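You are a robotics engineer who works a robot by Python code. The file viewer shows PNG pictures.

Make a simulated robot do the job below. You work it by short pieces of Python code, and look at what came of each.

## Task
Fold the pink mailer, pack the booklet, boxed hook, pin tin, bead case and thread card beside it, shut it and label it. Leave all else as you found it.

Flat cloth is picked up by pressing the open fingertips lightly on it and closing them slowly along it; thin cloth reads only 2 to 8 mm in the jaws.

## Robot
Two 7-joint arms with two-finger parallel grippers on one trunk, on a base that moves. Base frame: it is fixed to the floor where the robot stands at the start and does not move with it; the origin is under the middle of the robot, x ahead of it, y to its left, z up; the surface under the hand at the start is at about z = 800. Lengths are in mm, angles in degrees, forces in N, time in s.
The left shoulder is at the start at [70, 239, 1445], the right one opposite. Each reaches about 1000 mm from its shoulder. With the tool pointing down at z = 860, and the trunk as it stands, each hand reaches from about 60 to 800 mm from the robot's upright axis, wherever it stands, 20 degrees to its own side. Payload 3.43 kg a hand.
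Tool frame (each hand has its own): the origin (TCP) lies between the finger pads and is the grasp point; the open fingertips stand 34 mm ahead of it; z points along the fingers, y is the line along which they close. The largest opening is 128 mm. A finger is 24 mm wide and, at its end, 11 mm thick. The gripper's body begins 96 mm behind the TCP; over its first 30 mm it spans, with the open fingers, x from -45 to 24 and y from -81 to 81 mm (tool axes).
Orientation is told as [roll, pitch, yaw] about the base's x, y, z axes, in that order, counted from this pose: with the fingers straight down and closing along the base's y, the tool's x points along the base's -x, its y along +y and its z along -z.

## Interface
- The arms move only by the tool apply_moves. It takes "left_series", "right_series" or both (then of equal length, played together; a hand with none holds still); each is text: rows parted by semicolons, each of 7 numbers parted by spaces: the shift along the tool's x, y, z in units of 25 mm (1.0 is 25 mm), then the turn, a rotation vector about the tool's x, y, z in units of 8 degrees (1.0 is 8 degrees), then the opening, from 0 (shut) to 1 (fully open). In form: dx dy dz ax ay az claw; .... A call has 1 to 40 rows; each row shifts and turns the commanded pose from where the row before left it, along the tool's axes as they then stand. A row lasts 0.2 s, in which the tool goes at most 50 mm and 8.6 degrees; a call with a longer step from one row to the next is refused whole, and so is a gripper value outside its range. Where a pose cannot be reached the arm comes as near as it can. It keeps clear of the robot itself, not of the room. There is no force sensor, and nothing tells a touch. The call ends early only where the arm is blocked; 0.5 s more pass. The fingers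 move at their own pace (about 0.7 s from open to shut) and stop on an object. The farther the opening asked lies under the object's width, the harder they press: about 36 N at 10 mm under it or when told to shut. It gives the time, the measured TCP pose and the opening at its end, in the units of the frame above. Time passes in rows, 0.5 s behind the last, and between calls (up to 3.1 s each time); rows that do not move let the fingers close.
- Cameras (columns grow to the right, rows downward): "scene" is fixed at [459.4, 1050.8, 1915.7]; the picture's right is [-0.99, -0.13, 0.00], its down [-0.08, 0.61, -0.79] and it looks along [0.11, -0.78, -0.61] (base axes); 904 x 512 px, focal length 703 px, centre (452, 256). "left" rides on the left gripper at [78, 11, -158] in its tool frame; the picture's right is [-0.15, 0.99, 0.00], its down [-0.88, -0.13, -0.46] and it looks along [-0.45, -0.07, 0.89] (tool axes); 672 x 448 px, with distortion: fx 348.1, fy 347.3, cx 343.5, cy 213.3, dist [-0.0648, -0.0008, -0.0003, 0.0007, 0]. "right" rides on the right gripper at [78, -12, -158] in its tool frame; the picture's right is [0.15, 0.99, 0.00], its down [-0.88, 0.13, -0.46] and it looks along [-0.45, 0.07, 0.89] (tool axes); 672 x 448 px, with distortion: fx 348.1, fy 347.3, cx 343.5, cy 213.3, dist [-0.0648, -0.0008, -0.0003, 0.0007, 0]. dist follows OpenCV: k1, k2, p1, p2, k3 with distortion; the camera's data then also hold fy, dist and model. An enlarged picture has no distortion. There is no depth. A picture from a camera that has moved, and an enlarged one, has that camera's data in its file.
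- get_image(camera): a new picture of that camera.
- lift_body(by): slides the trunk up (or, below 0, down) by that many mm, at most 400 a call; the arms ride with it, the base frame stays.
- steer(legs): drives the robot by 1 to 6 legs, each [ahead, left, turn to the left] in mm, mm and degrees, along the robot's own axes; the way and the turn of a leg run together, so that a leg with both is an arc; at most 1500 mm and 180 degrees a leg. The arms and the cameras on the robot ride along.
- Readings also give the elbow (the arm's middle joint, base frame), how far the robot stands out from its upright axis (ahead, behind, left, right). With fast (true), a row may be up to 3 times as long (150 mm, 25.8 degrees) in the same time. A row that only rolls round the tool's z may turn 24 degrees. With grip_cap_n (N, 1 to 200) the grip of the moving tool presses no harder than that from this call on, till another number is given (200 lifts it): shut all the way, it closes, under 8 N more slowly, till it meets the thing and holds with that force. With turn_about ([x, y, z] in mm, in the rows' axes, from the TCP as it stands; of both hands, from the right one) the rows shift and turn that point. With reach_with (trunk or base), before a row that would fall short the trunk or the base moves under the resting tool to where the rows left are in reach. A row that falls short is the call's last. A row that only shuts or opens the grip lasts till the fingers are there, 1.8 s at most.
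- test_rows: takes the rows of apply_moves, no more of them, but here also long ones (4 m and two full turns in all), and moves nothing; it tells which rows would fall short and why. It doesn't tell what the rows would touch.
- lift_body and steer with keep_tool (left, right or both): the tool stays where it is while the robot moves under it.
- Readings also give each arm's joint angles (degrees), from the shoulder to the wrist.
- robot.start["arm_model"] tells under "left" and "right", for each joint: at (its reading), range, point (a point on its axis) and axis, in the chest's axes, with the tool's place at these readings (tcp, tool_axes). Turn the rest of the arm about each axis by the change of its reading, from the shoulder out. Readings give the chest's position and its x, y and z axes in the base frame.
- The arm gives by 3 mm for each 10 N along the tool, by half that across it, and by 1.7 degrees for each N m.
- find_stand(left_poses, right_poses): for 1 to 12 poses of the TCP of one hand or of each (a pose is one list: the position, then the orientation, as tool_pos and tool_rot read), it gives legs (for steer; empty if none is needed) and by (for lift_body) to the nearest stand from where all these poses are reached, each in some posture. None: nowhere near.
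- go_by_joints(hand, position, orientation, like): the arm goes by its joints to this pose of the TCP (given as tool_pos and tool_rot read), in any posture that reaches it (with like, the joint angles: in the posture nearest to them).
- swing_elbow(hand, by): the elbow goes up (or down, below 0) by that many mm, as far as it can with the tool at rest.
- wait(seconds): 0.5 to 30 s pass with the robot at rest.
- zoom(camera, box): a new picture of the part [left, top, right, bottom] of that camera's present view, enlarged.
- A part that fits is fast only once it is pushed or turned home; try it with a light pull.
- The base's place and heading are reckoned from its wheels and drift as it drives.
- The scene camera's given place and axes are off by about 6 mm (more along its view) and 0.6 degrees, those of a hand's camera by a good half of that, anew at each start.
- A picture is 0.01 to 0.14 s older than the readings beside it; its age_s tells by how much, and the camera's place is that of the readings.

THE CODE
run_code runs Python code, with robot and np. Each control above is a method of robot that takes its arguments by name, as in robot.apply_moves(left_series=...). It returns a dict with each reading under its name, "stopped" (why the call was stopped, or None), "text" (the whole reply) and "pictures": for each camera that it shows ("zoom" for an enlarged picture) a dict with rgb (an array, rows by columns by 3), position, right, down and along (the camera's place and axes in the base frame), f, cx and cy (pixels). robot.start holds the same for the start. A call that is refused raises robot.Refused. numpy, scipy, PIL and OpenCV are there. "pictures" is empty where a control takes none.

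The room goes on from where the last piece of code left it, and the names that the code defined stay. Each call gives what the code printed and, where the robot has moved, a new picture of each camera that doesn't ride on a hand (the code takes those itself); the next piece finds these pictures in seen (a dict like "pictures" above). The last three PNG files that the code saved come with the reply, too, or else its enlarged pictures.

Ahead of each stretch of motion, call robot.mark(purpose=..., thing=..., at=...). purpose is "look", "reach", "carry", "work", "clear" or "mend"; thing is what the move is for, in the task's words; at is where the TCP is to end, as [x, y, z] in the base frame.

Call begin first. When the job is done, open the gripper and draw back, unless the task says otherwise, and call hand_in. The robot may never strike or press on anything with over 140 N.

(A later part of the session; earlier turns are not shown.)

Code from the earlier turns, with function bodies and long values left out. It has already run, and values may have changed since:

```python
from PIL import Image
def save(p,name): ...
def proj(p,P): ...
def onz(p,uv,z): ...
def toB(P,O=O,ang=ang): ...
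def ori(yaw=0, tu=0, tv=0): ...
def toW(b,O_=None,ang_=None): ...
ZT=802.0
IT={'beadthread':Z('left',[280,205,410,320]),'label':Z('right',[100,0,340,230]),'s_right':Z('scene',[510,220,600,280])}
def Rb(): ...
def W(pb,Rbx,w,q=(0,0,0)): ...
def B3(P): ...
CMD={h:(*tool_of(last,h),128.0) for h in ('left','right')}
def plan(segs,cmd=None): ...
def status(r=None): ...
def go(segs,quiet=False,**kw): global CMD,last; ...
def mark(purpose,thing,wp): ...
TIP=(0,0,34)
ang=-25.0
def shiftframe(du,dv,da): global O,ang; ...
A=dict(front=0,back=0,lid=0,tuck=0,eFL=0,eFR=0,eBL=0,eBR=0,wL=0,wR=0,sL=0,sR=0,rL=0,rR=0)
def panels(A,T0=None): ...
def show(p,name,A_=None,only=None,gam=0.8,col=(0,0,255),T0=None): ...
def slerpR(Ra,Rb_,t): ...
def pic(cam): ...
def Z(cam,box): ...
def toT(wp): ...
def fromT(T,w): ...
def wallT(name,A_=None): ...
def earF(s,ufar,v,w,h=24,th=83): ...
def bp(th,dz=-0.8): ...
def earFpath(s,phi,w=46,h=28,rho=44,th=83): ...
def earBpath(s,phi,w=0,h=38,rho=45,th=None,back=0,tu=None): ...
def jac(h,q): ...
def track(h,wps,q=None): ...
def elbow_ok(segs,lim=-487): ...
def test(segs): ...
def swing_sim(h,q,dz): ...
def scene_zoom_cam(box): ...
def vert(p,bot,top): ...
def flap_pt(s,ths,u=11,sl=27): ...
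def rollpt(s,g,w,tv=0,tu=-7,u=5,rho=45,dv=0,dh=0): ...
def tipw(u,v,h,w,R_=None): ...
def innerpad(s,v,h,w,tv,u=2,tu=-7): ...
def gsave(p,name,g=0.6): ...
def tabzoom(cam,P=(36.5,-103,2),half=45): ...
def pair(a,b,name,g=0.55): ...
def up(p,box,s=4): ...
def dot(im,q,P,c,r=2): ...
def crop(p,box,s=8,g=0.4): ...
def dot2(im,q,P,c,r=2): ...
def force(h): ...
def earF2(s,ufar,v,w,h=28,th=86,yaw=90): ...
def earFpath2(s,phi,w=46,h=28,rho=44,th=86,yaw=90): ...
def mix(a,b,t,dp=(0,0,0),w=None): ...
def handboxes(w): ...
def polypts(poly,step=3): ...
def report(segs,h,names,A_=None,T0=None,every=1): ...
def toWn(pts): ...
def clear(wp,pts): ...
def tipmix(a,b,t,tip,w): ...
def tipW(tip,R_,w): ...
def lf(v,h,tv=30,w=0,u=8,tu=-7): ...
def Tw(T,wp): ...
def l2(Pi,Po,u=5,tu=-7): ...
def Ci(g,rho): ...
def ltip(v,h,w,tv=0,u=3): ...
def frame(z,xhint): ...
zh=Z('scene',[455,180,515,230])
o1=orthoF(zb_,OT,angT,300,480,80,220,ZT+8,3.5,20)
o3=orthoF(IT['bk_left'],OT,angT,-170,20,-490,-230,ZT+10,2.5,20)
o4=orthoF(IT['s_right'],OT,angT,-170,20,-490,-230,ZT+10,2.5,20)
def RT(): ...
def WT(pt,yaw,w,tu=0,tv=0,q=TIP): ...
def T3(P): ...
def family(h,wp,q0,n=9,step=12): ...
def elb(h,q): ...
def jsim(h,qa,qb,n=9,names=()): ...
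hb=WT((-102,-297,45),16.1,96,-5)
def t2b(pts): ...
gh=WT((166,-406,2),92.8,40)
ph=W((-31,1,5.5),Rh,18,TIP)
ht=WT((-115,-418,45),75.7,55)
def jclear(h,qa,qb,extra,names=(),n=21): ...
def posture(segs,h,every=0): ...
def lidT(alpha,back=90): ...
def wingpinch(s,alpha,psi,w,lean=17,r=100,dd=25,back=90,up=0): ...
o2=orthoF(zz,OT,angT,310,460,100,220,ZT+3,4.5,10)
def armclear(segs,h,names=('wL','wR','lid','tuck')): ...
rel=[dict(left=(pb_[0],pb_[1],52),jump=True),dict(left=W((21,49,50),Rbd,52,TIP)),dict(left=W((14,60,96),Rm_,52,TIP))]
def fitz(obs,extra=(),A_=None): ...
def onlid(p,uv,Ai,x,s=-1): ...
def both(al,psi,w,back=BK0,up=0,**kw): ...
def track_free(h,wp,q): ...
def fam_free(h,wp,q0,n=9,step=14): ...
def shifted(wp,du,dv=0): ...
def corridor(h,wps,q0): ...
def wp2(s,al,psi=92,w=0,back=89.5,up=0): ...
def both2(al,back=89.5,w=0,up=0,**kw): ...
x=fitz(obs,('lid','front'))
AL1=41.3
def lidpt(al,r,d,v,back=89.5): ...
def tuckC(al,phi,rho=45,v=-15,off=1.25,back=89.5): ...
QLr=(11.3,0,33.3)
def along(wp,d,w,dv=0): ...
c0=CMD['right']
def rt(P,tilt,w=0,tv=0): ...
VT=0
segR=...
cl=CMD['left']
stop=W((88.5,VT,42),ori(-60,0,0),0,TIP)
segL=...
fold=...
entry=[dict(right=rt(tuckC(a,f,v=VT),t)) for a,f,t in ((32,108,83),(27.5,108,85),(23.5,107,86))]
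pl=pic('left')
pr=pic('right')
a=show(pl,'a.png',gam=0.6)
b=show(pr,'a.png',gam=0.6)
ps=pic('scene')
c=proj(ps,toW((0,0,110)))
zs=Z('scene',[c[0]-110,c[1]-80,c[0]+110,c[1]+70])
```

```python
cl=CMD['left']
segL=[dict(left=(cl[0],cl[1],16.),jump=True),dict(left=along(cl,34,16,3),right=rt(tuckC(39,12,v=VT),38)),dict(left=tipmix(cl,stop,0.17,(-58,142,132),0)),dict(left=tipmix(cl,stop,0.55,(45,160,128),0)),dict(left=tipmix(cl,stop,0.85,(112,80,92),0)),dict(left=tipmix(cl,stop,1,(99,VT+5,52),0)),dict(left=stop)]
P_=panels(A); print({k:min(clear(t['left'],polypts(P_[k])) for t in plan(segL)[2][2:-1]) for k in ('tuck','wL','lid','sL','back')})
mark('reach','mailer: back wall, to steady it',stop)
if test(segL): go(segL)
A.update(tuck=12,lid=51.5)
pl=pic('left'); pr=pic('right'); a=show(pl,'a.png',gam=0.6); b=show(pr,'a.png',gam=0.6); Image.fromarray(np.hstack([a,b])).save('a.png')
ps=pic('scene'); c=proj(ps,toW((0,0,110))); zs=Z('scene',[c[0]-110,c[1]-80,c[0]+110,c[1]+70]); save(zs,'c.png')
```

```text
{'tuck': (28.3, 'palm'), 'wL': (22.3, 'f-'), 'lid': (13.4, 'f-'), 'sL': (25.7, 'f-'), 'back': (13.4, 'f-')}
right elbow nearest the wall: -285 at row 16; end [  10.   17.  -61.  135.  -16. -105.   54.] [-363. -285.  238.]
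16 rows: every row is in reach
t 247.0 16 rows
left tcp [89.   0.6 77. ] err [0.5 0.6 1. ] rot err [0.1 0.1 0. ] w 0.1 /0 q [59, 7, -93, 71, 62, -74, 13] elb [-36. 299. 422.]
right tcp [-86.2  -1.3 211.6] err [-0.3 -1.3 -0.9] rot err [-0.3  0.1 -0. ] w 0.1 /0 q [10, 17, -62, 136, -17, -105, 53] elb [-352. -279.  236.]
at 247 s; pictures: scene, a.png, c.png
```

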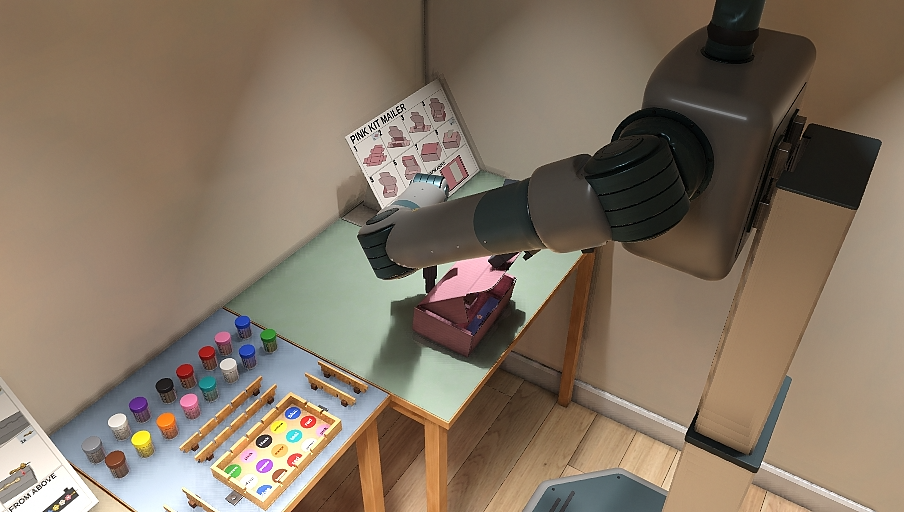

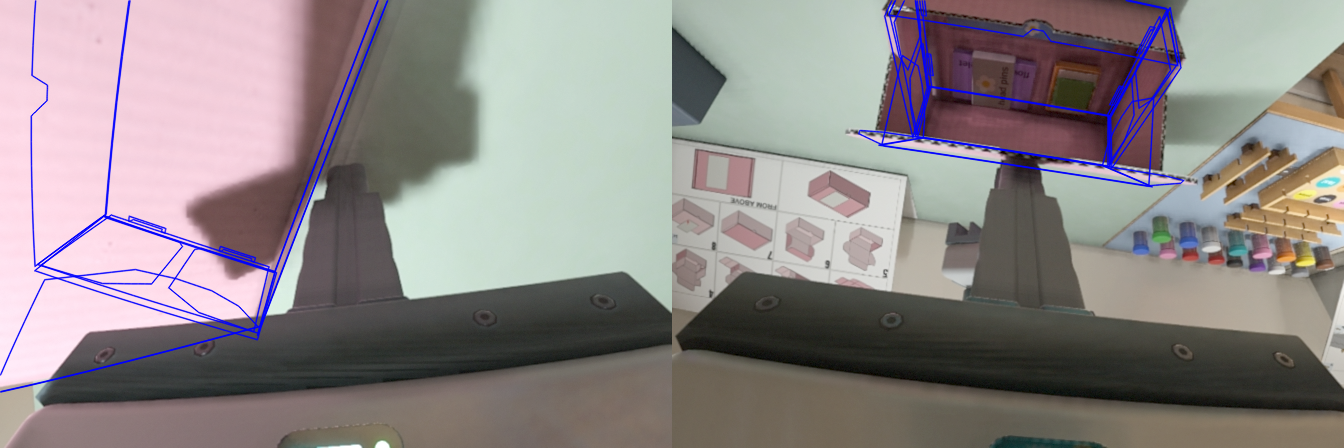

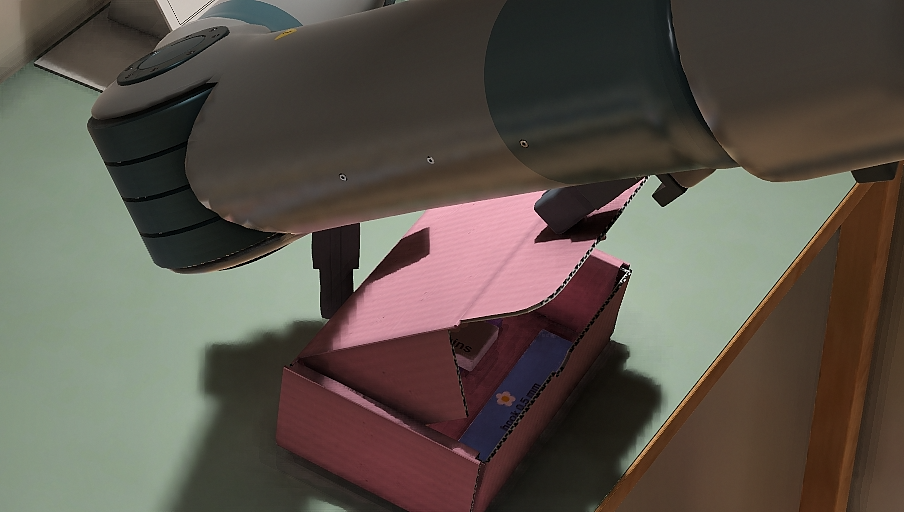

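```python
fold=[dict(right=rt(tuckC(a,f,v=VT),t)) for a,f,t in ((39,24,42),(39,36,47),(39,48,52),(38.7,60,58),(38.4,72,64),(38,84,70),(37.6,95,75),(37,106,80))]
mark('work','mailer: tuck flap',fold[-1]['right'])
posture(fold,'right')
if test(fold): go(fold)
A.update(tuck=106,lid=53.5)
pl=pic('left'); pr=pic('right'); a=show(pl,'a.png',gam=0.6); b=show(pr,'a.png',gam=0.6); Image.fromarray(np.hstack([a,b])).save('a.png')
ps=pic('scene'); c=proj(ps,toW((-10,0,70))); zs=Z('scene',[c[0]-90,c[1]-60,c[0]+90,c[1]+60]); gsave(zs,'c.png',0.7)
zr=Z('right',[170,0,520,260]); gsave(zr,'b.png',0.55)
```

```text
right joint margins [66. 42. 72.  9. 89. 15. 78.] elbow v -335.0 -297.0 u min -440.0 h min 237.0 end [  0.  24. -75. 106. -75. -71.  94.]
right elbow nearest the wall: -335 at row 6; end [  0.  24. -75. 106. -75. -71.  94.] [-438. -328.  241.]
8 rows: every row is in reach
t 249.2 8 rows
left tcp [89.1  0.2 76.8] err [0.6 0.2 0.8] rot err [ 0.1 -0.1  0.1] w 0.1 /0 q [59, 7, -93, 71, 62, -74, 13] elb [-36. 299. 422.]
right tcp [-87.1  -0.9 128.5] err [-1.3 -0.9 -0.9] rot err [-0.3 -0.1  0.2] w 0.1 /0 q [1, 24, -76, 106, -75, -72, 94] elb [-422. -315.  241.]
at 249 s; pictures: scene, a.png, c.png, b.png
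```

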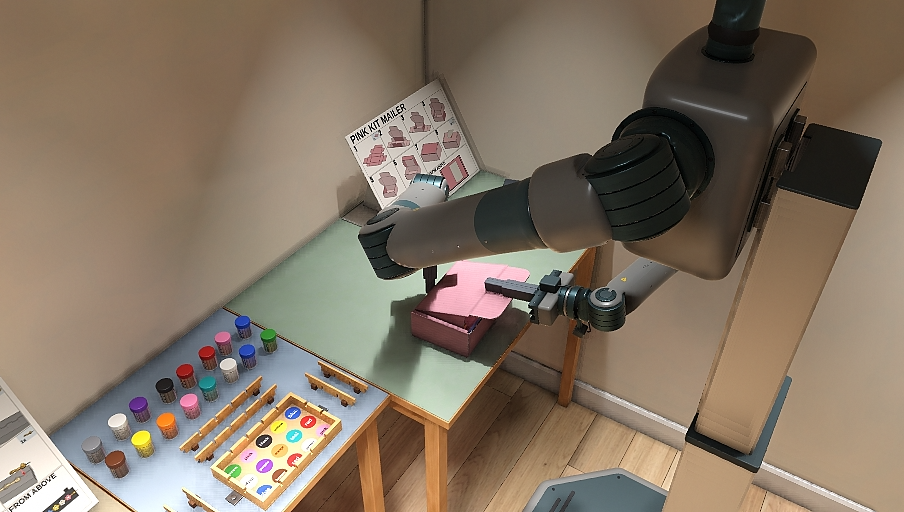

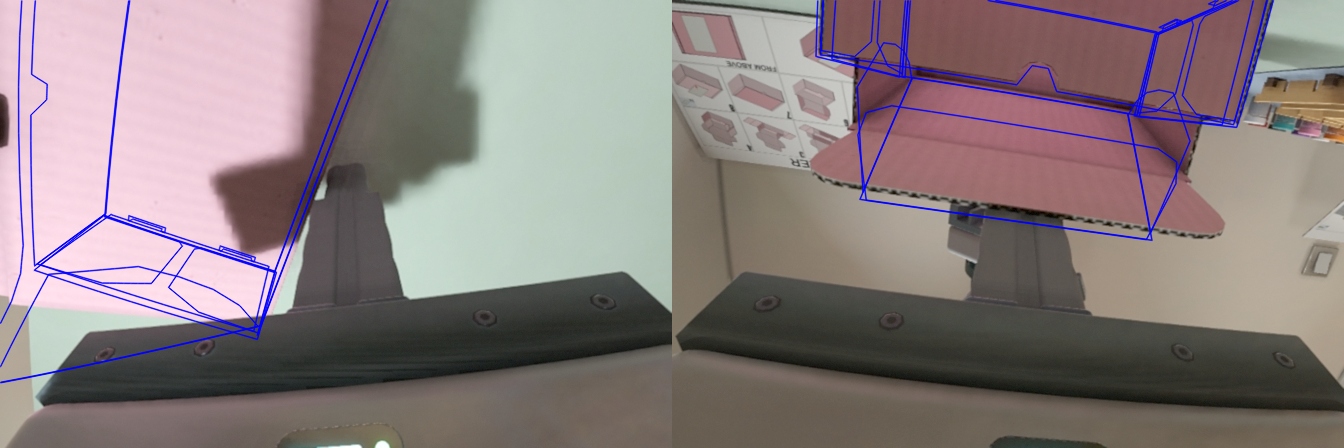

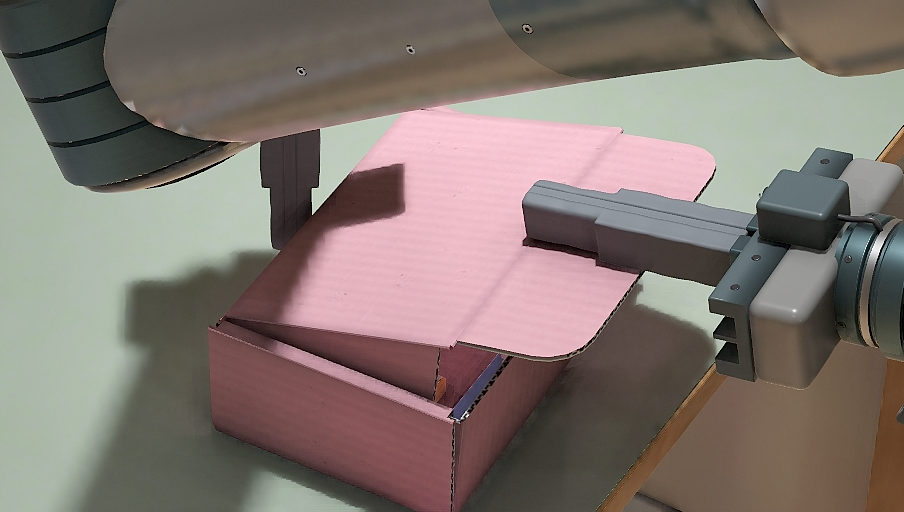

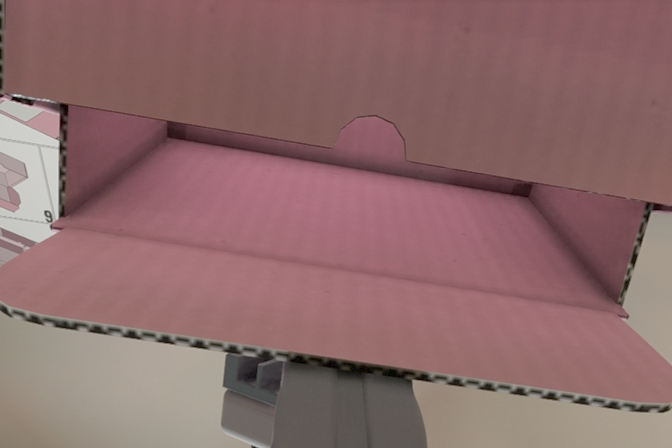

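```python
c0=CMD['right']
def ef(P,tilt): return W(P,ori(0,-tilt,0),0,TIP)
print(B3(c0[0]+c0[1]@TIP))
backo=ef((-150,VT,152),76)
seg=[dict(right=ef((-72,VT,145),79)),dict(right=backo)]
mark('mend','mailer: tuck flap',backo)
posture(seg,'right')
if test(seg): go(seg)
pr=pic('right'); gsave(pr,'a.png',0.55)
ps=pic('scene'); c=proj(ps,toW((-30,0,80))); zs=Z('scene',[c[0]-90,c[1]-60,c[0]+90,c[1]+60]); gsave(zs,'c.png',0.7)
```

```text
[-52.33   0.   123.49]
right joint margins [58. 48. 67. 27. 86. 37. 83.] elbow v -347.0 -336.0 u min -496.0 h min 243.0 end [ -8.  26. -80. 117. -78. -78.  87.]
right elbow nearest the wall: -347 at row 3; end [ -8.  26. -80. 117. -78. -78.  87.] [-496. -347.  250.]
3 rows: every row is in reach
t 251.0 3 rows
left tcp [89.2  0.1 76.7] err [0.7 0.1 0.7] rot err [ 0.1 -0.   0.1] w 0.1 /0 q [58, 7, -93, 71, 62, -74, 13] elb [-36. 299. 422.]
right tcp [-182.1   -1.6  156.6] err [ 0.9 -1.6 -3.6] rot err [-0.1 -0.3  0.1] w 0.1 /0 q [-7, 26, -80, 116, -79, -78, 88] elb [-486. -330.  250.]
at 251 s; pictures: scene, a.png, c.png
```

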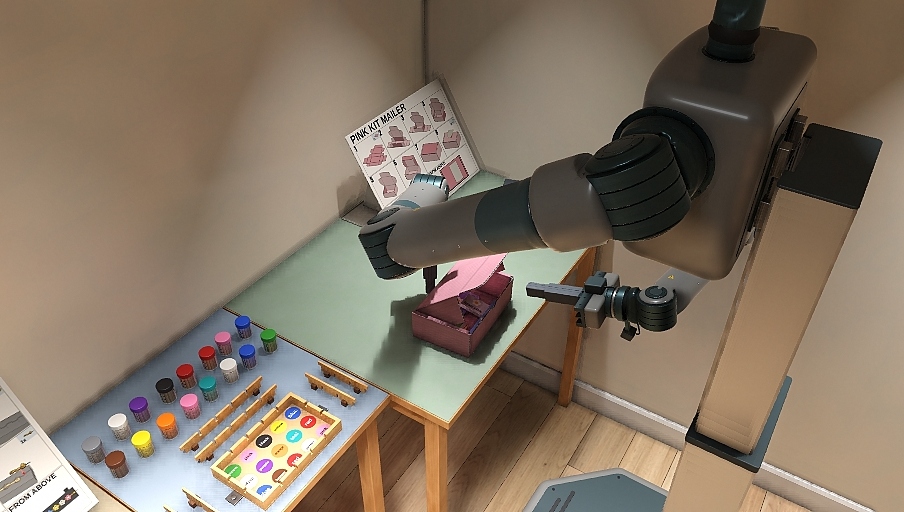

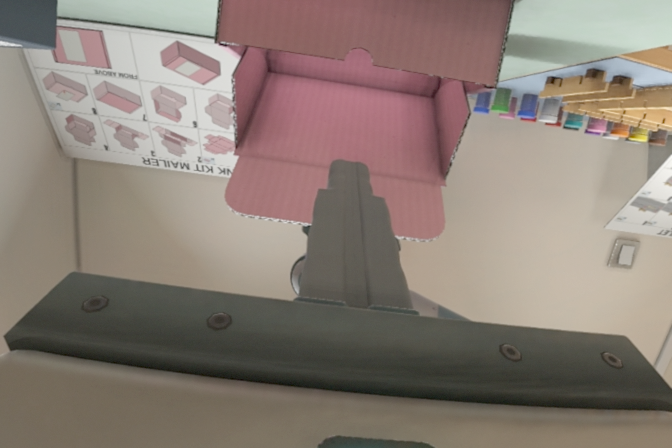

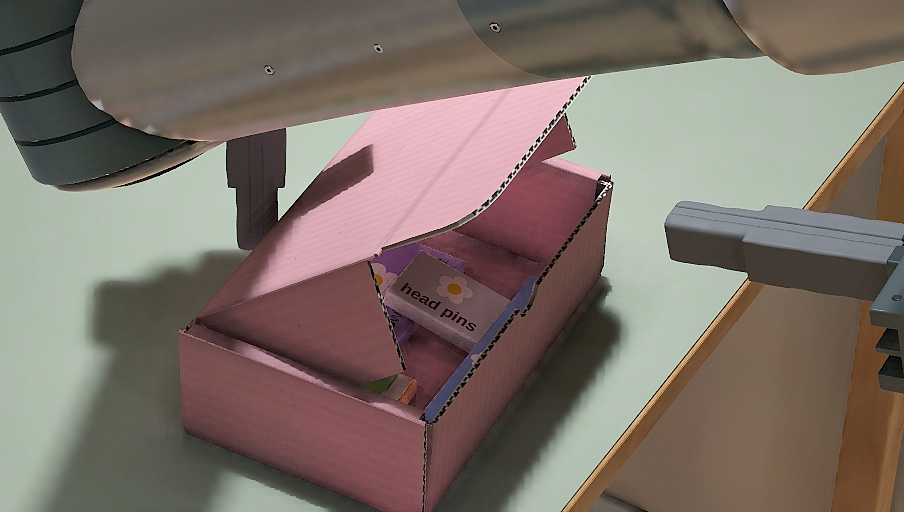

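```python
zr=Z('right',[200,0,530,250]); gsave(zr,'a.png',0.5)
zl=Z('left',[230,0,420,340]); gsave(zl,'b.png',0.6)
zs2=Z('scene',[435,255,515,335]); gsave(zs2,'c.png',0.6)
```

```text
at 251 s; pictures: a.png, b.png, c.png
```

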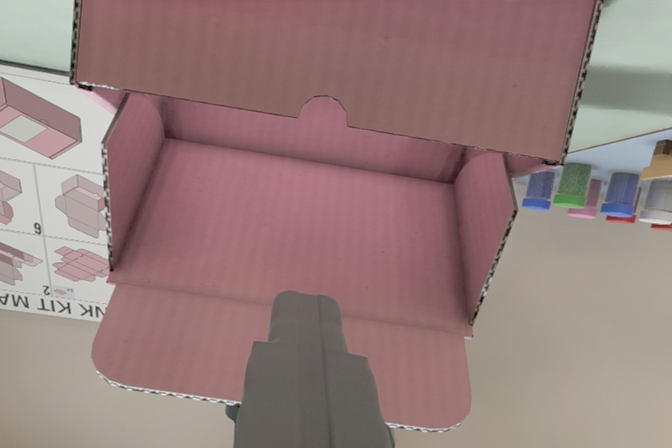

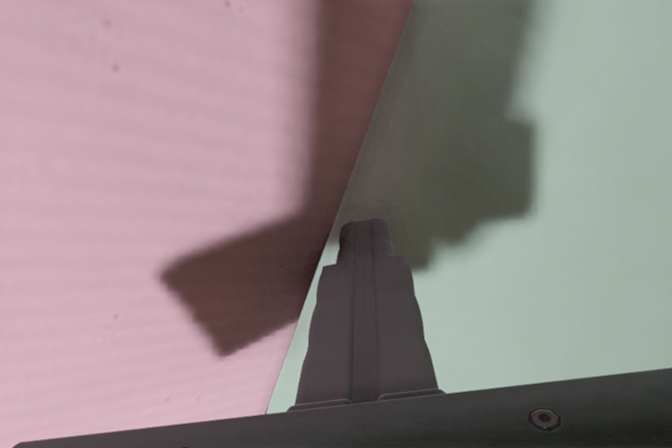

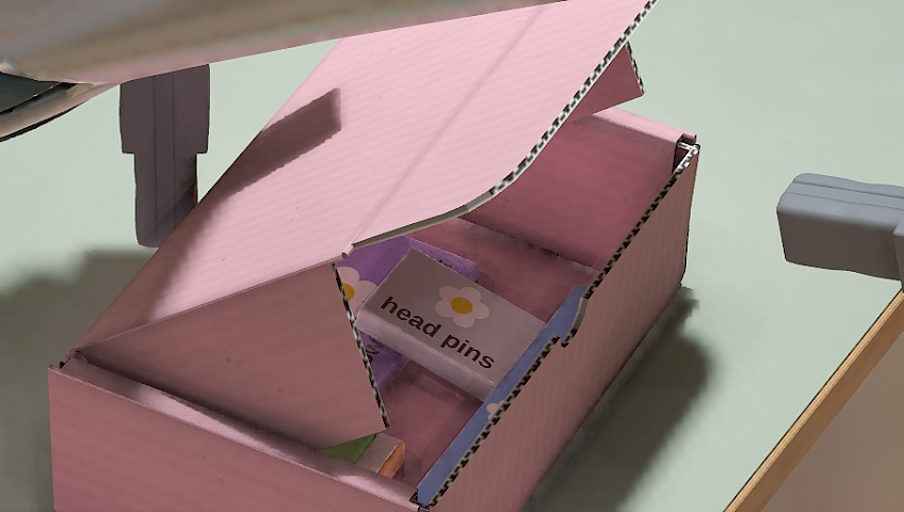

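```python
import inspect
ps=pic('scene'); pr=pic('right'); pl=pic('left')
Image.fromarray(ps['rgb']).save('a.png'); Image.fromarray(pr['rgb']).save('b.png'); Image.fromarray(pl['rgb']).save('c.png')
```

```text
at 251 s; pictures: a.png, b.png, c.png
```

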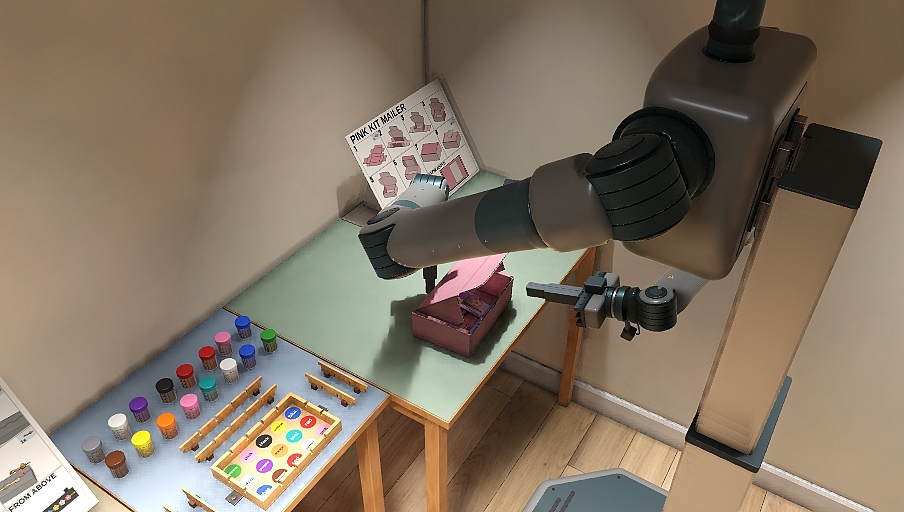

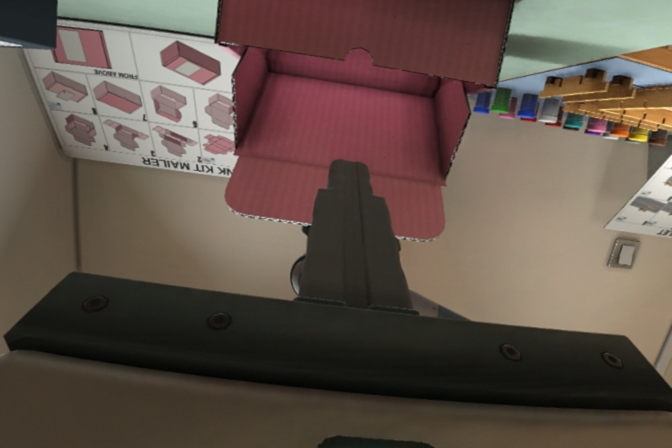

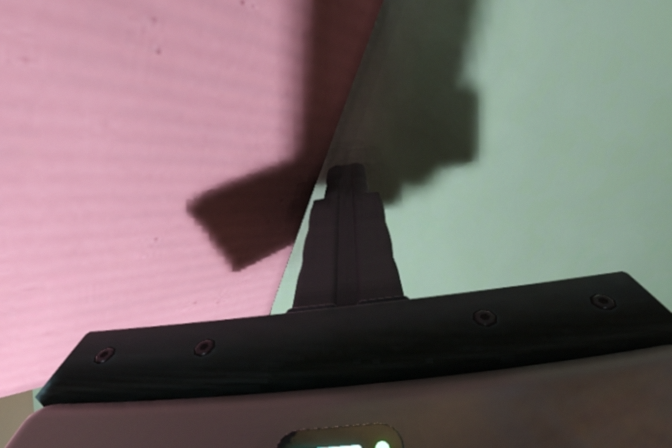

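```python
zs=Z('scene',[395,235,545,365]); gsave(zs,'a.png',0.7)
zr=Z('right',[200,0,530,250]); gsave(zr,'b.png',0.7)
zs2=Z('scene',[440,275,520,345]); gsave(zs2,'c.png',0.55)
print(zs['rgb'].shape,zr['rgb'].shape)
```

```text
(512, 904, 3) (448, 672, 3)
at 251 s; pictures: a.png, b.png, c.png
```

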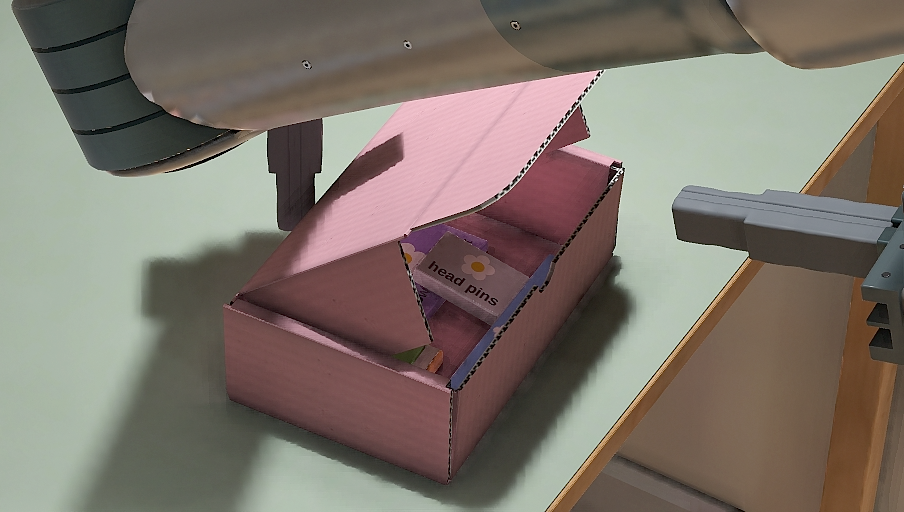

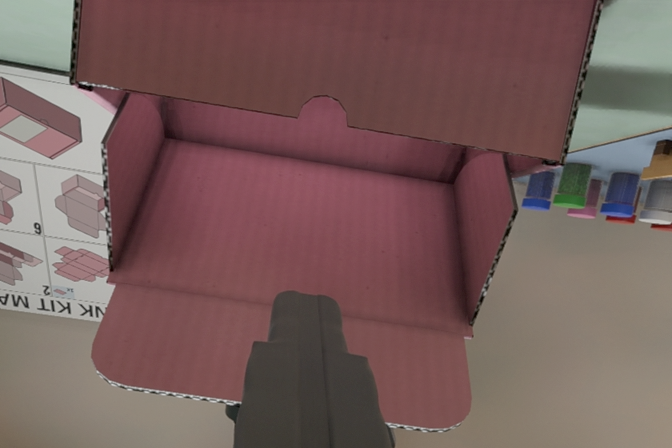

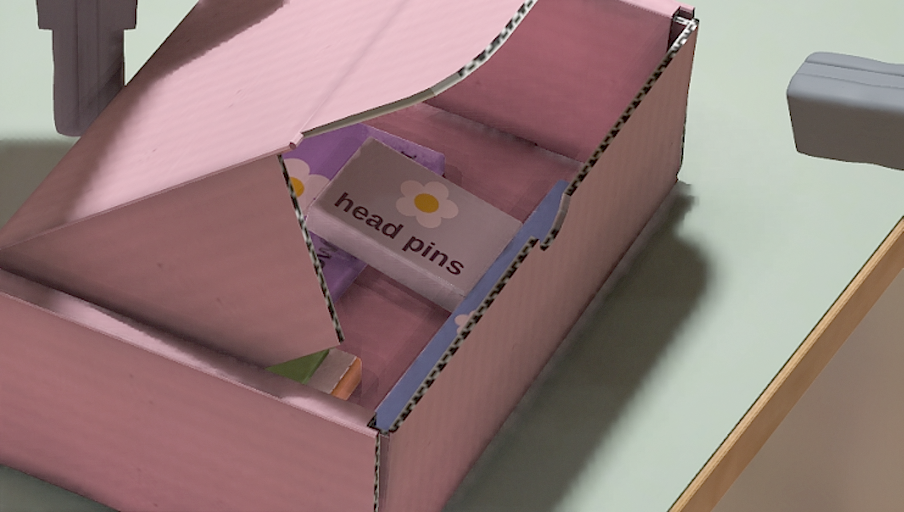

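```python
A['tuck']=5; A['lid']=50.5
obs=[(zr,(76,84),lambda P:P['front'][1]),(zr,(563,163),lambda P:P['front'][6]),
(zr,(299,118),lambda P:P['front'][2]),(zr,(348,126),lambda P:P['front'][5]),
(zr,(108,281),lambda P:P['lid'][1]),(zr,(473,337),lambda P:P['lid'][2]),
(zr,(165,138),lambda P:P['lid'][[0,3]]),(zr,(455,183),lambda P:P['lid'][[0,3]]),
(zr,(150,391),lambda P:P['tuck'][[3,4]]),(zr,(230,402),lambda P:P['tuck'][[3,4]]),(zr,(400,426),lambda P:P['tuck'][[3,4]]),
(zr,(80,0),lambda P:P['front'][[0,1]]),(zr,(601,5),lambda P:P['front'][[6,7]])]
x=fitz(obs,('lid','tuck'))
x=fitz(obs,('lid','tuck','front'))
for k in ['IT']: print(list(IT.keys()))
```

```text
du,dv,da,dz [-4.48  3.51  1.86  0.25] {'lid': 51.0, 'tuck': 2.8} res [-0.8 -1.1  0.3  0.  -0.8  0.1 -0.2 -0.2 -0.6  0.1 -0.3  0.7  0.1  0.2
  0.1  0.1 -0.  -0.7  0.6  1.9 -0.3 -0.   0.3 -0.4 -0.6]
du,dv,da,dz [-5.5   3.43  1.83  0.13] {'lid': 50.9, 'tuck': 3.2, 'front': 90.0} res [-0.8 -1.  -0.   0.1 -0.7  0.5 -0.2 -0.1 -0.6  0.1 -0.2  0.8  0.2  0.3
  0.4  0.1  0.  -1.   0.3  1.7 -0.3 -0.   0.3 -0.4 -0.4]
['beadthread', 'label', 's_right', 'bk_left', 'tin1', 'lab1', 'lab2full', 'lab2', 'lab3full', 'lab3', 'bt2']
at 251 s; pictures: none, as the robot has not moved
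```

```python
shiftframe(-4.7,3.5,1.85); A.update(lid=51,tuck=3,front=89,back=89.5)
status()
names=[k for k,v in globals().items() if not k.startswith('_') and not callable(v) and not inspect.ismodule(v)]
print(names)
show(zs,'a.png',only=['front','back','lid','tuck','wL','sL','sR'])
show(pl,'b.png',only=['back','lid'])
```

```text
left tcp [93.7 -6.4 76.7] err [0.7 0.1 0.7] rot err [ 0.1 -0.   0.1] w 0.1 /0 q [58, 7, -93, 71, 62, -74, 13] elb [-22. 296. 422.]
right tcp [-177.5    0.6  156.6] err [ 0.8 -1.7 -3.6] rot err [-0.1 -0.3  0.1] w 0.1 /0 q [-7, 26, -80, 116, -79, -78, 88] elb [-492. -318.  250.]
['robot', 'seen', 'r', 'L', 'R', 'p', 'S0', 'L0', 'R0', 'Z0', 'nm', 'zl1', 'zr1', 'zs1', 'pts', 'k', 'a', 'b', 'c', 'cL', 'cR', 'cRb', 'cLb', 'cL2', 'O', 'ang', 'zs2', 'off', 'uv', 'z', 'P', 'AM', 'R0m', 'cands', 'su', 'sv', 'dz', 'h', 'Rt', 'pc', 'q', 'e', 'pt', 'pz', 'ys', 'zs', 'Yg', 'Zg', 'Pw', 'im', 'y', 'FZ', 'ims', 'boxes', 'row', 'i', 'polys', 'SC', 'cs', 'scr', 'tips', 'common', 'res', 'x0', 's', 'x', 'CAL', 'S0c', 'pb', 'pl', 'zs3', 'ZT', 'last', 'L1', 'R1', 'zl2', 'zr2', 'zs4', 'IT', 'CMD', 'TIP', 'RLh', 'RRf', 'wl', 'wr', 'segs', 'L2', 'R2', 'za', 'zb', 'QR', 'MOUNT', 'Ln', 'Rn', 'hist', 'rp', 'cp', 'A', 'az', 'el', 'rad', 'al', 'dn', 'P0', 'pp', 'th', 'zsA', 'd', 'zz', 'BOXS', 'z0', 'z1', 'RR30', 'Q40', 'OT', 'angT', 'Rm', 'w', 'seg', 'g', 'QL', 'zl', 'zr', 'xx', 'Q30', 'A2', 'psi0', 'T1', 'P1', 'pre', 'RL0', 'l1', 'qa', 'qb', 'Rc', 't', 'wp', 'Tm', 'SCOFF', 't2', 'T2', 'th0', 'GR', 't3', 'T', 'st', 'mid', 'full', 'rest_', 'rows', 'cur', 'tr', 'o', 'zp', 'bot', 'tp', 'R1c', 'QO', 'RS', 'T4', 'pr', 'more', 'z2', 'RV', 'zl3', 'zl4', 'RLp', 'QD', 'pL', 'RLn', 'BT', 'P_', 'zt', 'RLd', 'yv', 'sg', 'Rt_', 'RLd2', 'zr0', 'QU', 'ps', 'et', 'F', 'im0', 'u', 'v', 'box',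 'im2', 'z3', 'z4', 'zr4', 'z5', 'zr5', 'z6', 'zr6', 'zc', 'obs', 'yaw', 'hov', 'seg2', 'end', 'BN', 'b0', 'out', 'up1', 'segA', 'segB', 'q0', 'q_', 'top_', 'hov2', 'J', 'segR', 'endB', 'QI', 'fork', 'T7', 'tipd', 'seg1', 'hold', 'seg4', 'RRp', 'QP', 'hovR', 'zb_', 'zh', 'o1', 'o2', 'o3', 'o4', 'hb', 'ph', 'qt', 'wp1', 'q1', 'gb', 'zk', 'zt2', 'Rbk', 'above', 'down', 'pl_', 'upb', 'PRN', 'prn', 'prn_pts', 'gh', 'back', 'Rh', 'ht', 'rel', 'gt', 'Pf', 'LAB', 'obst', 'lift', 'ab', 'HOFF', 'waitR', 'relR', 'toWait', 'hovL', 'goL', 'gL', 'qw', 'low', 'z0_', 'Rbd', 'pb_', 'carry', 'Rm_', 'gT', 'toT_', 'ok', 'Rth', 'pc_', 'zw', 'Ai', 'AL0', 'BK0', 'segP', 'segG', 'segF', 'segC', 'w_', 'Q', 'rg', 'qL', 'back_', 'lean', 'wps', 'E', 'tip', 'tgt', 'H', 'er', 'ed', 'Oi', 'GP', 'X', 'AL1', 'QLr', 'c0', 'VT', 'cl', 'stop', 'segL', 'fold', 'entry', 'backo']
at 251 s; pictures: a.png, b.png
```

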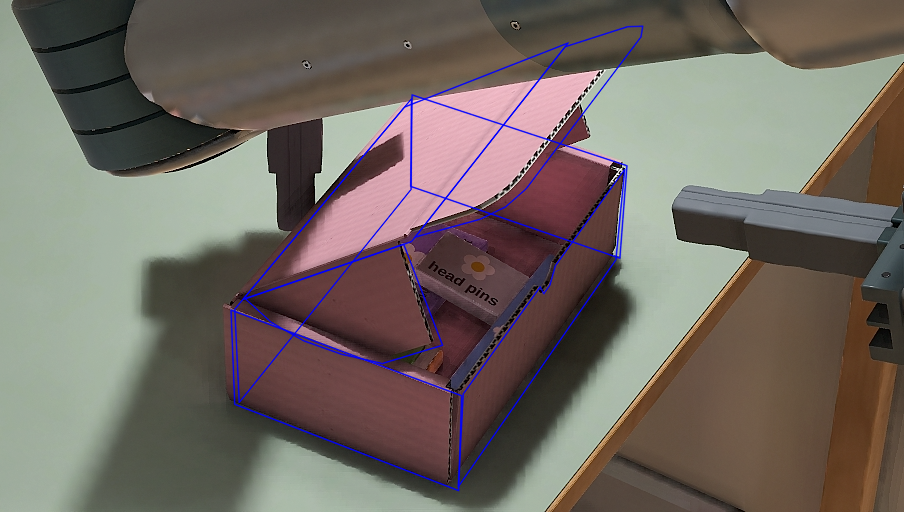

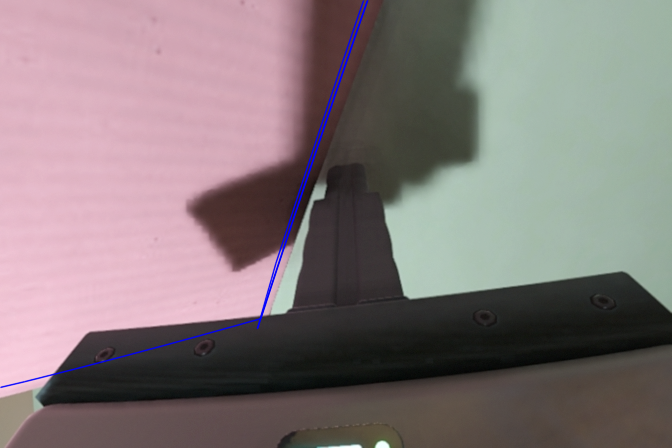

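```python
zl=Z('left',[230,60,440,330]); gsave(zl,'a.png',0.6)
zr2=Z('right',[205,25,325,105]); gsave(zr2,'b.png',0.6)
zr3=Z('right',[410,35,530,115]); gsave(zr3,'c.png',0.6)
print(hb, ht, B3(gh[0]) if isinstance(gh,tuple) else gh, B3(rel[0]) if isinstance(rel,tuple) else rel)
```

```text
(array([ 389.15, -378.98,  880.87]), array([[-0.98,  0.15,  0.09],
       [ 0.15,  0.99, -0.01],
       [-0.09,  0.  , -1.  ]]), 96.0) (array([ 329.16, -483.61,  881.  ]), array([[-0.63, -0.77,  0.  ],
       [-0.77,  0.63,  0.  ],
       [ 0.  ,  0.  , -1.  ]]), 55.0) [ 165.45 -430.51   36.  ] [{'left': (array([617.36, -96.33, 839.52]), array([[-0.86,  0.36,  0.35],
       [ 0.34,  0.93, -0.14],
       [-0.37,  0.  , -0.93]]), 52), 'jump': True}, {'left': (array([608.41, -91.77, 883.52]), array([[-0.86,  0.36,  0.35],
       [ 0.34,  0.93, -0.14],
       [-0.37,  0.  , -0.93]]), 52.0)}, {'left': (array([607.95, -79.79, 930.34]), array([[-0.89,  0.36,  0.29],
       [ 0.34,  0.93, -0.11],
       [-0.31,  0.  , -0.95]]), 52.0)}]
at 251 s; pictures: a.png, b.png, c.png
```

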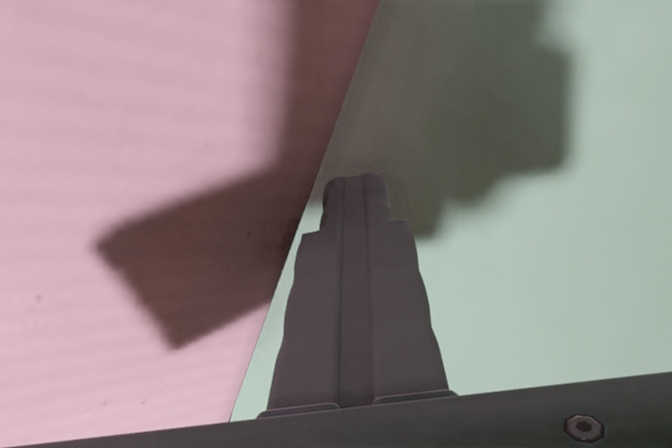

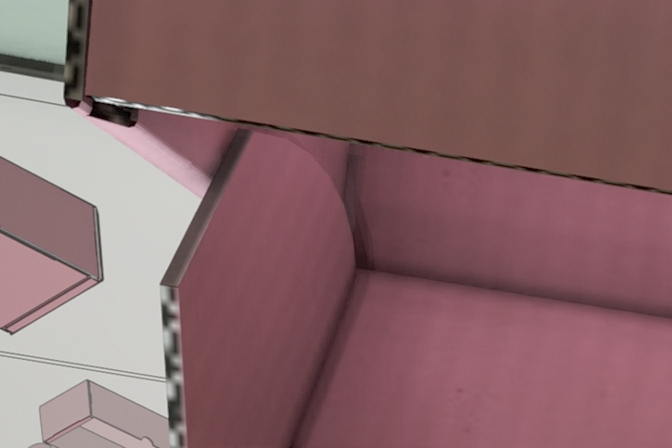

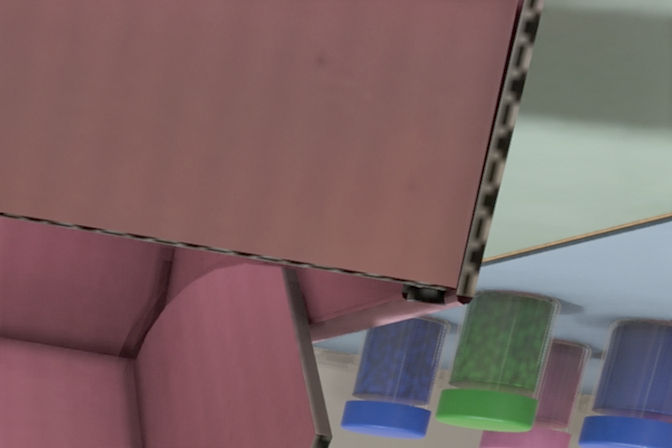

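```python
hl=lambda P:P['lid'][[0,3]]+np.array([0.9,0,0.6])
obs=[(zr2,(85,96),lambda P:P['front'][1]+[-1,0,0]),(zr3,(458,288),lambda P:P['front'][6]+[-1,0,0]),
(zr,(299,118),lambda P:P['front'][2]),(zr,(348,126),lambda P:P['front'][5]),
(zr,(108,281),lambda P:P['lid'][1]),(zr,(473,337),lambda P:P['lid'][2]),
(zr,(165,138),lambda P:P['lid'][[0,3]]),(zr,(455,183),lambda P:P['lid'][[0,3]]),
(zr,(150,391),lambda P:P['tuck'][[3,4]]),(zr,(230,402),lambda P:P['tuck'][[3,4]]),(zr,(400,426),lambda P:P['tuck'][[3,4]]),
]
x=fitz(obs,('lid','tuck'))
obsL=[(zl,(379,0),hl),(zl,(230,421),hl)]
x=fitz(obs+obsL,('lid','tuck'))
x2=fitz(obs+obsL,('lid','tuck','front'))
```

```text
du,dv,da,dz [ 1.94 -0.34 -0.15 -0.27] {'lid': 50.7, 'tuck': 2.3} res [-0.5 -0.6 -0.  -0.1 -0.4 -0.5 -0.2 -0.3 -0.5  0.1 -0.3  1.   0.1  0.
 -0.2 -0.  -0.2  0.3  0.2  1.6 -0.2  0.   0.2]
du,dv,da,dz [ 3.99 -0.31 -0.15 -0.52] {'lid': 50.5, 'tuck': 1.6} res [-0.5 -0.4 -0.8  0.  -0.3  0.2 -0.2 -0.2 -0.5  0.1 -0.2  1.1  0.  -0.1
 -0.9 -0.1 -0.4  1.   0.2  1.6 -0.2  0.   0.2 -0.7 -0.4]
du,dv,da,dz [ 4.06 -0.32 -0.15 -0.46] {'lid': 50.5, 'tuck': 1.6, 'front': 88.5} res [-0.5 -0.5 -0.6  0.  -0.3  0.  -0.2 -0.2 -0.5  0.1 -0.3  1.1  0.  -0.1
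 -0.9 -0.1 -0.4  1.   0.3  1.7 -0.2  0.   0.2 -0.6 -0.3]
at 251 s; pictures: none, as the robot has not moved
```

```python
shiftframe(3.6,-0.3,-0.15); A.update(lid=50.5,tuck=2,front=88.6,back=89.5)
gsave(zh,'a.png',0.7); gsave(ph,'b.png',0.7) if isinstance(ph,dict) else print(type(ph))
print(o1,o2,o3,o4) if not isinstance(o1,(dict,list)) else print(type(o1))
zs5=Z('scene',[455,285,510,345]); gsave(zs5,'c.png',0.5)
```

```text
<class 'tuple'>
[[[126 115  99]
  [125 113  97]
  [126 114  98]
  ...
  [135 124 108]
  [135 125 108]
  [135 125 107]]

 [[125 114  98]
  [125 113  97]
  [127 114  99]
  ...
  [135 125 108]
  [135 125 108]
  [135 124 107]]

 [[125 114  97]
  [125 113  97]
  [126 114  98]
  ...
  [135 124 107]
  [134 124 107]
  [134 123 106]]

 ...

 [[120 133 117]
  [121 133 116]
  [120 132 114]
  ...
  [129 144 125]
  [129 144 125]
  [130 145 126]]

 [[118 131 115]
  [122 134 117]
  [120 133 115]
  ...
  [130 145 126]
  [131 145 126]
  [130 144 124]]

 [[119 132 115]
  [121 133 116]
  [120 133 115]
  ...
  [130 145 125]
  [131 146 126]
  [  0   0 255]]] [[[ 36  35  35]
  [ 36  35  35]
  [ 35  35  35]
  ...
  [ 66  76  67]
  [ 67  77  68]
  [ 67  77  68]]

 [[ 36  35  35]
  [ 35  35  35]
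  [ 35  35  35]
  ...
  [ 67  78  69]
  [ 67  79  70]
  [ 68  80  70]]

 [[ 36  36  35]
  [ 35  35  35]
  [ 35  35  35]
  ...
  [ 68  79  70]
  [ 68  81  71]
  [ 68  81  70]]

 ...

 [[  0   0   0]
  [  0   0   0]
  [  0   0   0]
  ...
  [112 133 117]
  [112 133 117]
  [110 131 116]]

 [[  0   0   0]
  [  0   0   0]
  [  0   0   0]
  ...
  [111 132 116]
  [111 132 116]
  [111 132 116]]

 [[  0   0   0]
  [  0   0   0]
  [  0   0   0]
  ...
  [111 131 116]
  [111 131 116]
  [  0   0 255]]] [[[0 0 0]
  [0 0 0]
  [0 0 0]
  ...
  [0 0 0]
  [0 0 0]
  [0 0 0]]

 [[0 0 0]
  [0 0 0]
  [0 0 0]
  ...
  [0 0 0]
  [0 0 0]
  [0 0 0]]

 [[0 0 0]
  [0 0 0]
  [0 0 0]
  ...
  [0 0 0]
  [0 0 0]
  [0 0 0]]

 ...

 [[0 0 0]
  [0 0 0]
  [0 0 0]
  ...
  [0 0 0]
  [0 0 0]
  [0 0 0]]

 [[0 0 0]
  [0 0 0]
  [0 0 0]
  ...
  [0 0 0]
  [0 0 0]
  [0 0 0]]

 [[0 0 0]
  [0 0 0]
  [0 0 0]
  ...
  [0 0 0]
  [0 0 0]
  [0 0 0]]] [[[  0   0   0]
  [  0   0   0]
  [  0   0   0]
  ...
  [  0   0   0]
  [  0   0   0]
  [  0   0   0]]

 [[  0   0   0]
  [  0   0   0]
  [  0   0   0]
  ...
  [  0   0   0]
  [  0   0   0]
  [  0   0   0]]

 [[  0   0   0]
  [  0   0   0]
  [  0   0   0]
  ...
  [  0   0   0]
  [  0   0   0]
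  [  0   0   0]]

 ...

 [[126  86  44]
  [145  98  49]
  [141  96  51]
  ...
  [ 80  62  46]
  [ 80  63  47]
  [ 81  63  47]]

 [[ 49  34  18]
  [149 103  58]
  [133  90  50]
  ...
  [ 78  62  45]
  [ 78  62  45]
  [ 79  62  46]]

 [[  0   0   0]
  [ 76  48  24]
  [118  73  37]
  ...
  [ 78  61  45]
  [ 79  61  44]
  [ 79  62  45]]]
at 251 s; pictures: a.png, c.png
```

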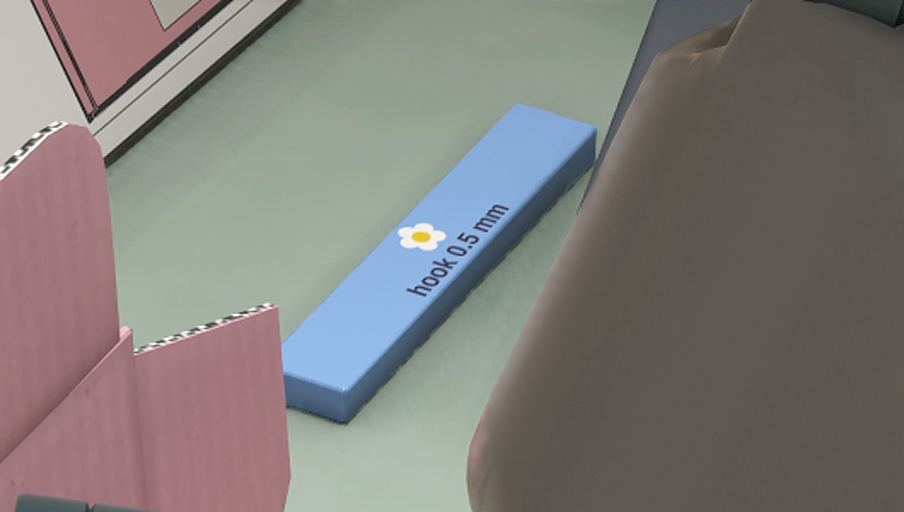

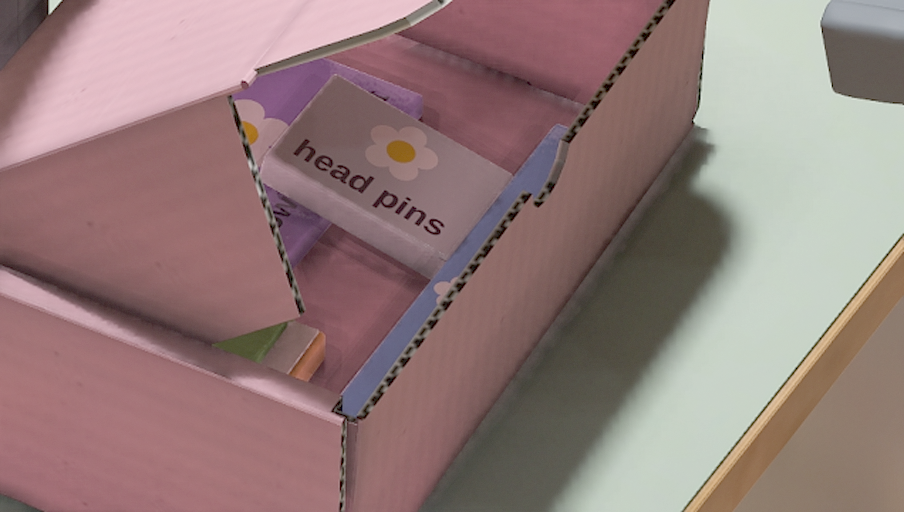

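```python
b=onz(zh,(346,423),800); 
for hh in (12,14,16,18):
    t=onz(zh,(346,391),800+hh); print(hh,(t-b).round(1))
c1=onz(zh,(519,103),814);c2=onz(zh,(597,129),814);c3=onz(zh,(346,391),814); print('w',np.linalg.norm(c1-c2),'l',np.linalg.norm(c2-c3))
obs=[(zs,(457,391),lambda P:P['front'][6]),(zs,(620,171),lambda P:P['front'][1]),(zs5,(528,195),lambda P:P['front'][5]),(zs5,(567,140),lambda P:P['front'][2]),(zs,(449,484),(-71,109.5,0)),(zs,(227,398),(71,109.5,0)),(zs,(224,305),(71,109.5,73.5)),(zs,(404,237),lambda P:P['lid'][2])]
x=fitz(obs)
Oi=toW([x[0],x[1],0])[:2]
for uv in [(555,125),(339,396),(450,258)]:
    for hh in (14,16,18):
        P=onz(zs5,uv,ZT+x[3]+hh); print(uv,hh,np.round(toB(P,Oi,ang+x[2]),1))
```

```text
12 [ 0.1  2.2 12. ]
14 [-0.2  5.1 14. ]
16 [-0.5  7.9 16. ]
18 [-0.7 10.8 18. ]
w 25.097448830859552 l 148.05506082999284
du,dv,da,dz [ 2.43 -7.3  -0.82 -6.11] {} res [ 0.6  0.6 -0.5  1.4 -0.8  0.9  1.3  0.6 -0.6 -1.4  1.3 -1.5 -2.1 -0.5
  0.2 -0.7 -1.2  1.   0.3 -0.6  0.7  0.7  0.4 -0.4]
(555, 125) 14 [-40.  -76.8]
(555, 125) 16 [-40.9 -74.8]
(555, 125) 18 [-41.9 -72.7]
(339, 396) 14 [-37.6  47. ]
(339, 396) 16 [-38.5  48.9]
(339, 396) 18 [-39.4  50.7]
(450, 258) 14 [-39.  -14.6]
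(450, 258) 16 [-39.9 -12.6]
(450, 258) 18 [-40.9 -10.6]
at 251 s; pictures: none, as the robot has not moved
```

```python
def TT(al,phi): return tuckC(al,phi,66,0,0)
def toH(P):
    H=lidT(0,89.5)[0]; d=H-P; d[1]=0; return d/np.linalg.norm(d)
XC=6.5
def edgeW(al,phi,off,th=30,w=40,dp=(0,0,0)):
    P=TT(al,phi); return W(P+toH(P)*off+np.array(dp,float),ori(0,-(90-th),0),w,(XC,0,34))
def faceW(al,phi,th,off,w=40,dp=(0,0,0),rho0=None):
    nu=90-(phi-al); rho=(66-XC-9.5 if rho0 is None else rho0)-2.5*np.radians(max(0,th-nu))
    P=tuckC(al,phi,rho,0,3.5); return W(P+toH(P)*off+np.array(dp,float),ori(0,-(90-th),0),w,(-9.5,0,31.5))
print(TT(40,2))
pre=edgeW(40,2,-9,dp=(0,0,1.5))
E1=[(39.8,3,0),(39,10,4),(38.5,22,5),(38.5,36,5)]
E2=[(38.5,50,5),(38.5,62,5),(38.5,74,5),(38.5,86,5),(38.5,97,5)]
F1=[(37.5,101,38,5),(36,104,46,4.5),(34.5,106,54,4),(33,107,62,4),(31.5,108,70,3.5),(30,108,78,3.5)]
F2=[(27,108,80,3.5),(23.5,108,82,3.5)]
segs=[{'right':pre}]+[{'right':edgeW(*e)} for e in E1+E2]+[{'right':faceW(*f)} for f in F1+F2]
print(test(segs)); posture(segs,'right',2)
for f in F1+F2:
    print(f,TT(*f[:2]).round(1),clear(faceW(*f[:3],0),polypts(panels(A)['front'])))
```

```text
[-85.3    0.   200.21]
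right elbow nearest the wall: -346 at row 1; end [  15.   14.  -51.  115.   15. -107.   50.] [-321. -263.  244.]
20 rows: every row is in reach
True
right joint margins [60. 37. 70.  8. 96.  8. 95.] elbow v -346.0 -263.0 u min -484.0 h min 239.0 end [  15.   14.  -51.  115.   15. -107.   50.]
   [-129.    1.  172.] [ -6.  26. -77. 124. -68. -78.  77.] [-484. -346.  249.]
   [-89.  -0. 213.] [ -0.  23. -70. 136. -47. -86.  59.] [-441. -324.  239.]
   [-86.   0. 193.] [ -1.  23. -70. 133. -47. -84.  62.] [-443. -329.  241.]
   [-94.   0. 163.] [ -2.  25. -71. 129. -49. -80.  67.] [-453. -336.  243.]
   [-88.   0. 135.] [ -2.  25. -71. 124. -50. -77.  70.] [-452. -338.  244.]
   [-72.   0. 113.] [ -1.  24. -70. 120. -49. -74.  73.] [-443. -336.  243.]
   [-61.   0. 102.] [  2.  23. -68. 121. -36. -78.  67.] [-422. -328.  242.]
   [-62.  -0.  96.] [  7.  20. -62. 124. -15. -90.  58.] [-385. -310.  240.]
   [-64.  -0.  92.] [  12.   17.  -55.  121.    4. -102.   53.] [-344. -284.  241.]
   [-66.   0.  84.] [  15.   14.  -51.  116.   14. -107.   51.] [-323. -266.  244.]
(37.5, 101, 38, 5) [-66.4   0.   95.9] (21.4, 'f-')
(36, 104, 46, 4.5) [-63.8   0.   91. ] (19.1, 'f+')
(34.5, 106, 54, 4) [-62.1   0.   86.7] (17.9, 'f-')
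(33, 107, 62, 4) [-61.3   0.   82.9] (17.5, 'f+')
(31.5, 108, 70, 3.5) [-60.4   0.   79.2] (17.4, 'f-')
(30, 108, 78, 3.5) [-60.5   0.   75.7] (17.1, 'f+')
(27, 108, 80, 3.5) [-60.5   0.   68.9] (11.3, 'f+')
(23.5, 108, 82, 3.5) [-60.    0.   60.9] (4.1, 'f+')
at 251 s; pictures: scene
```

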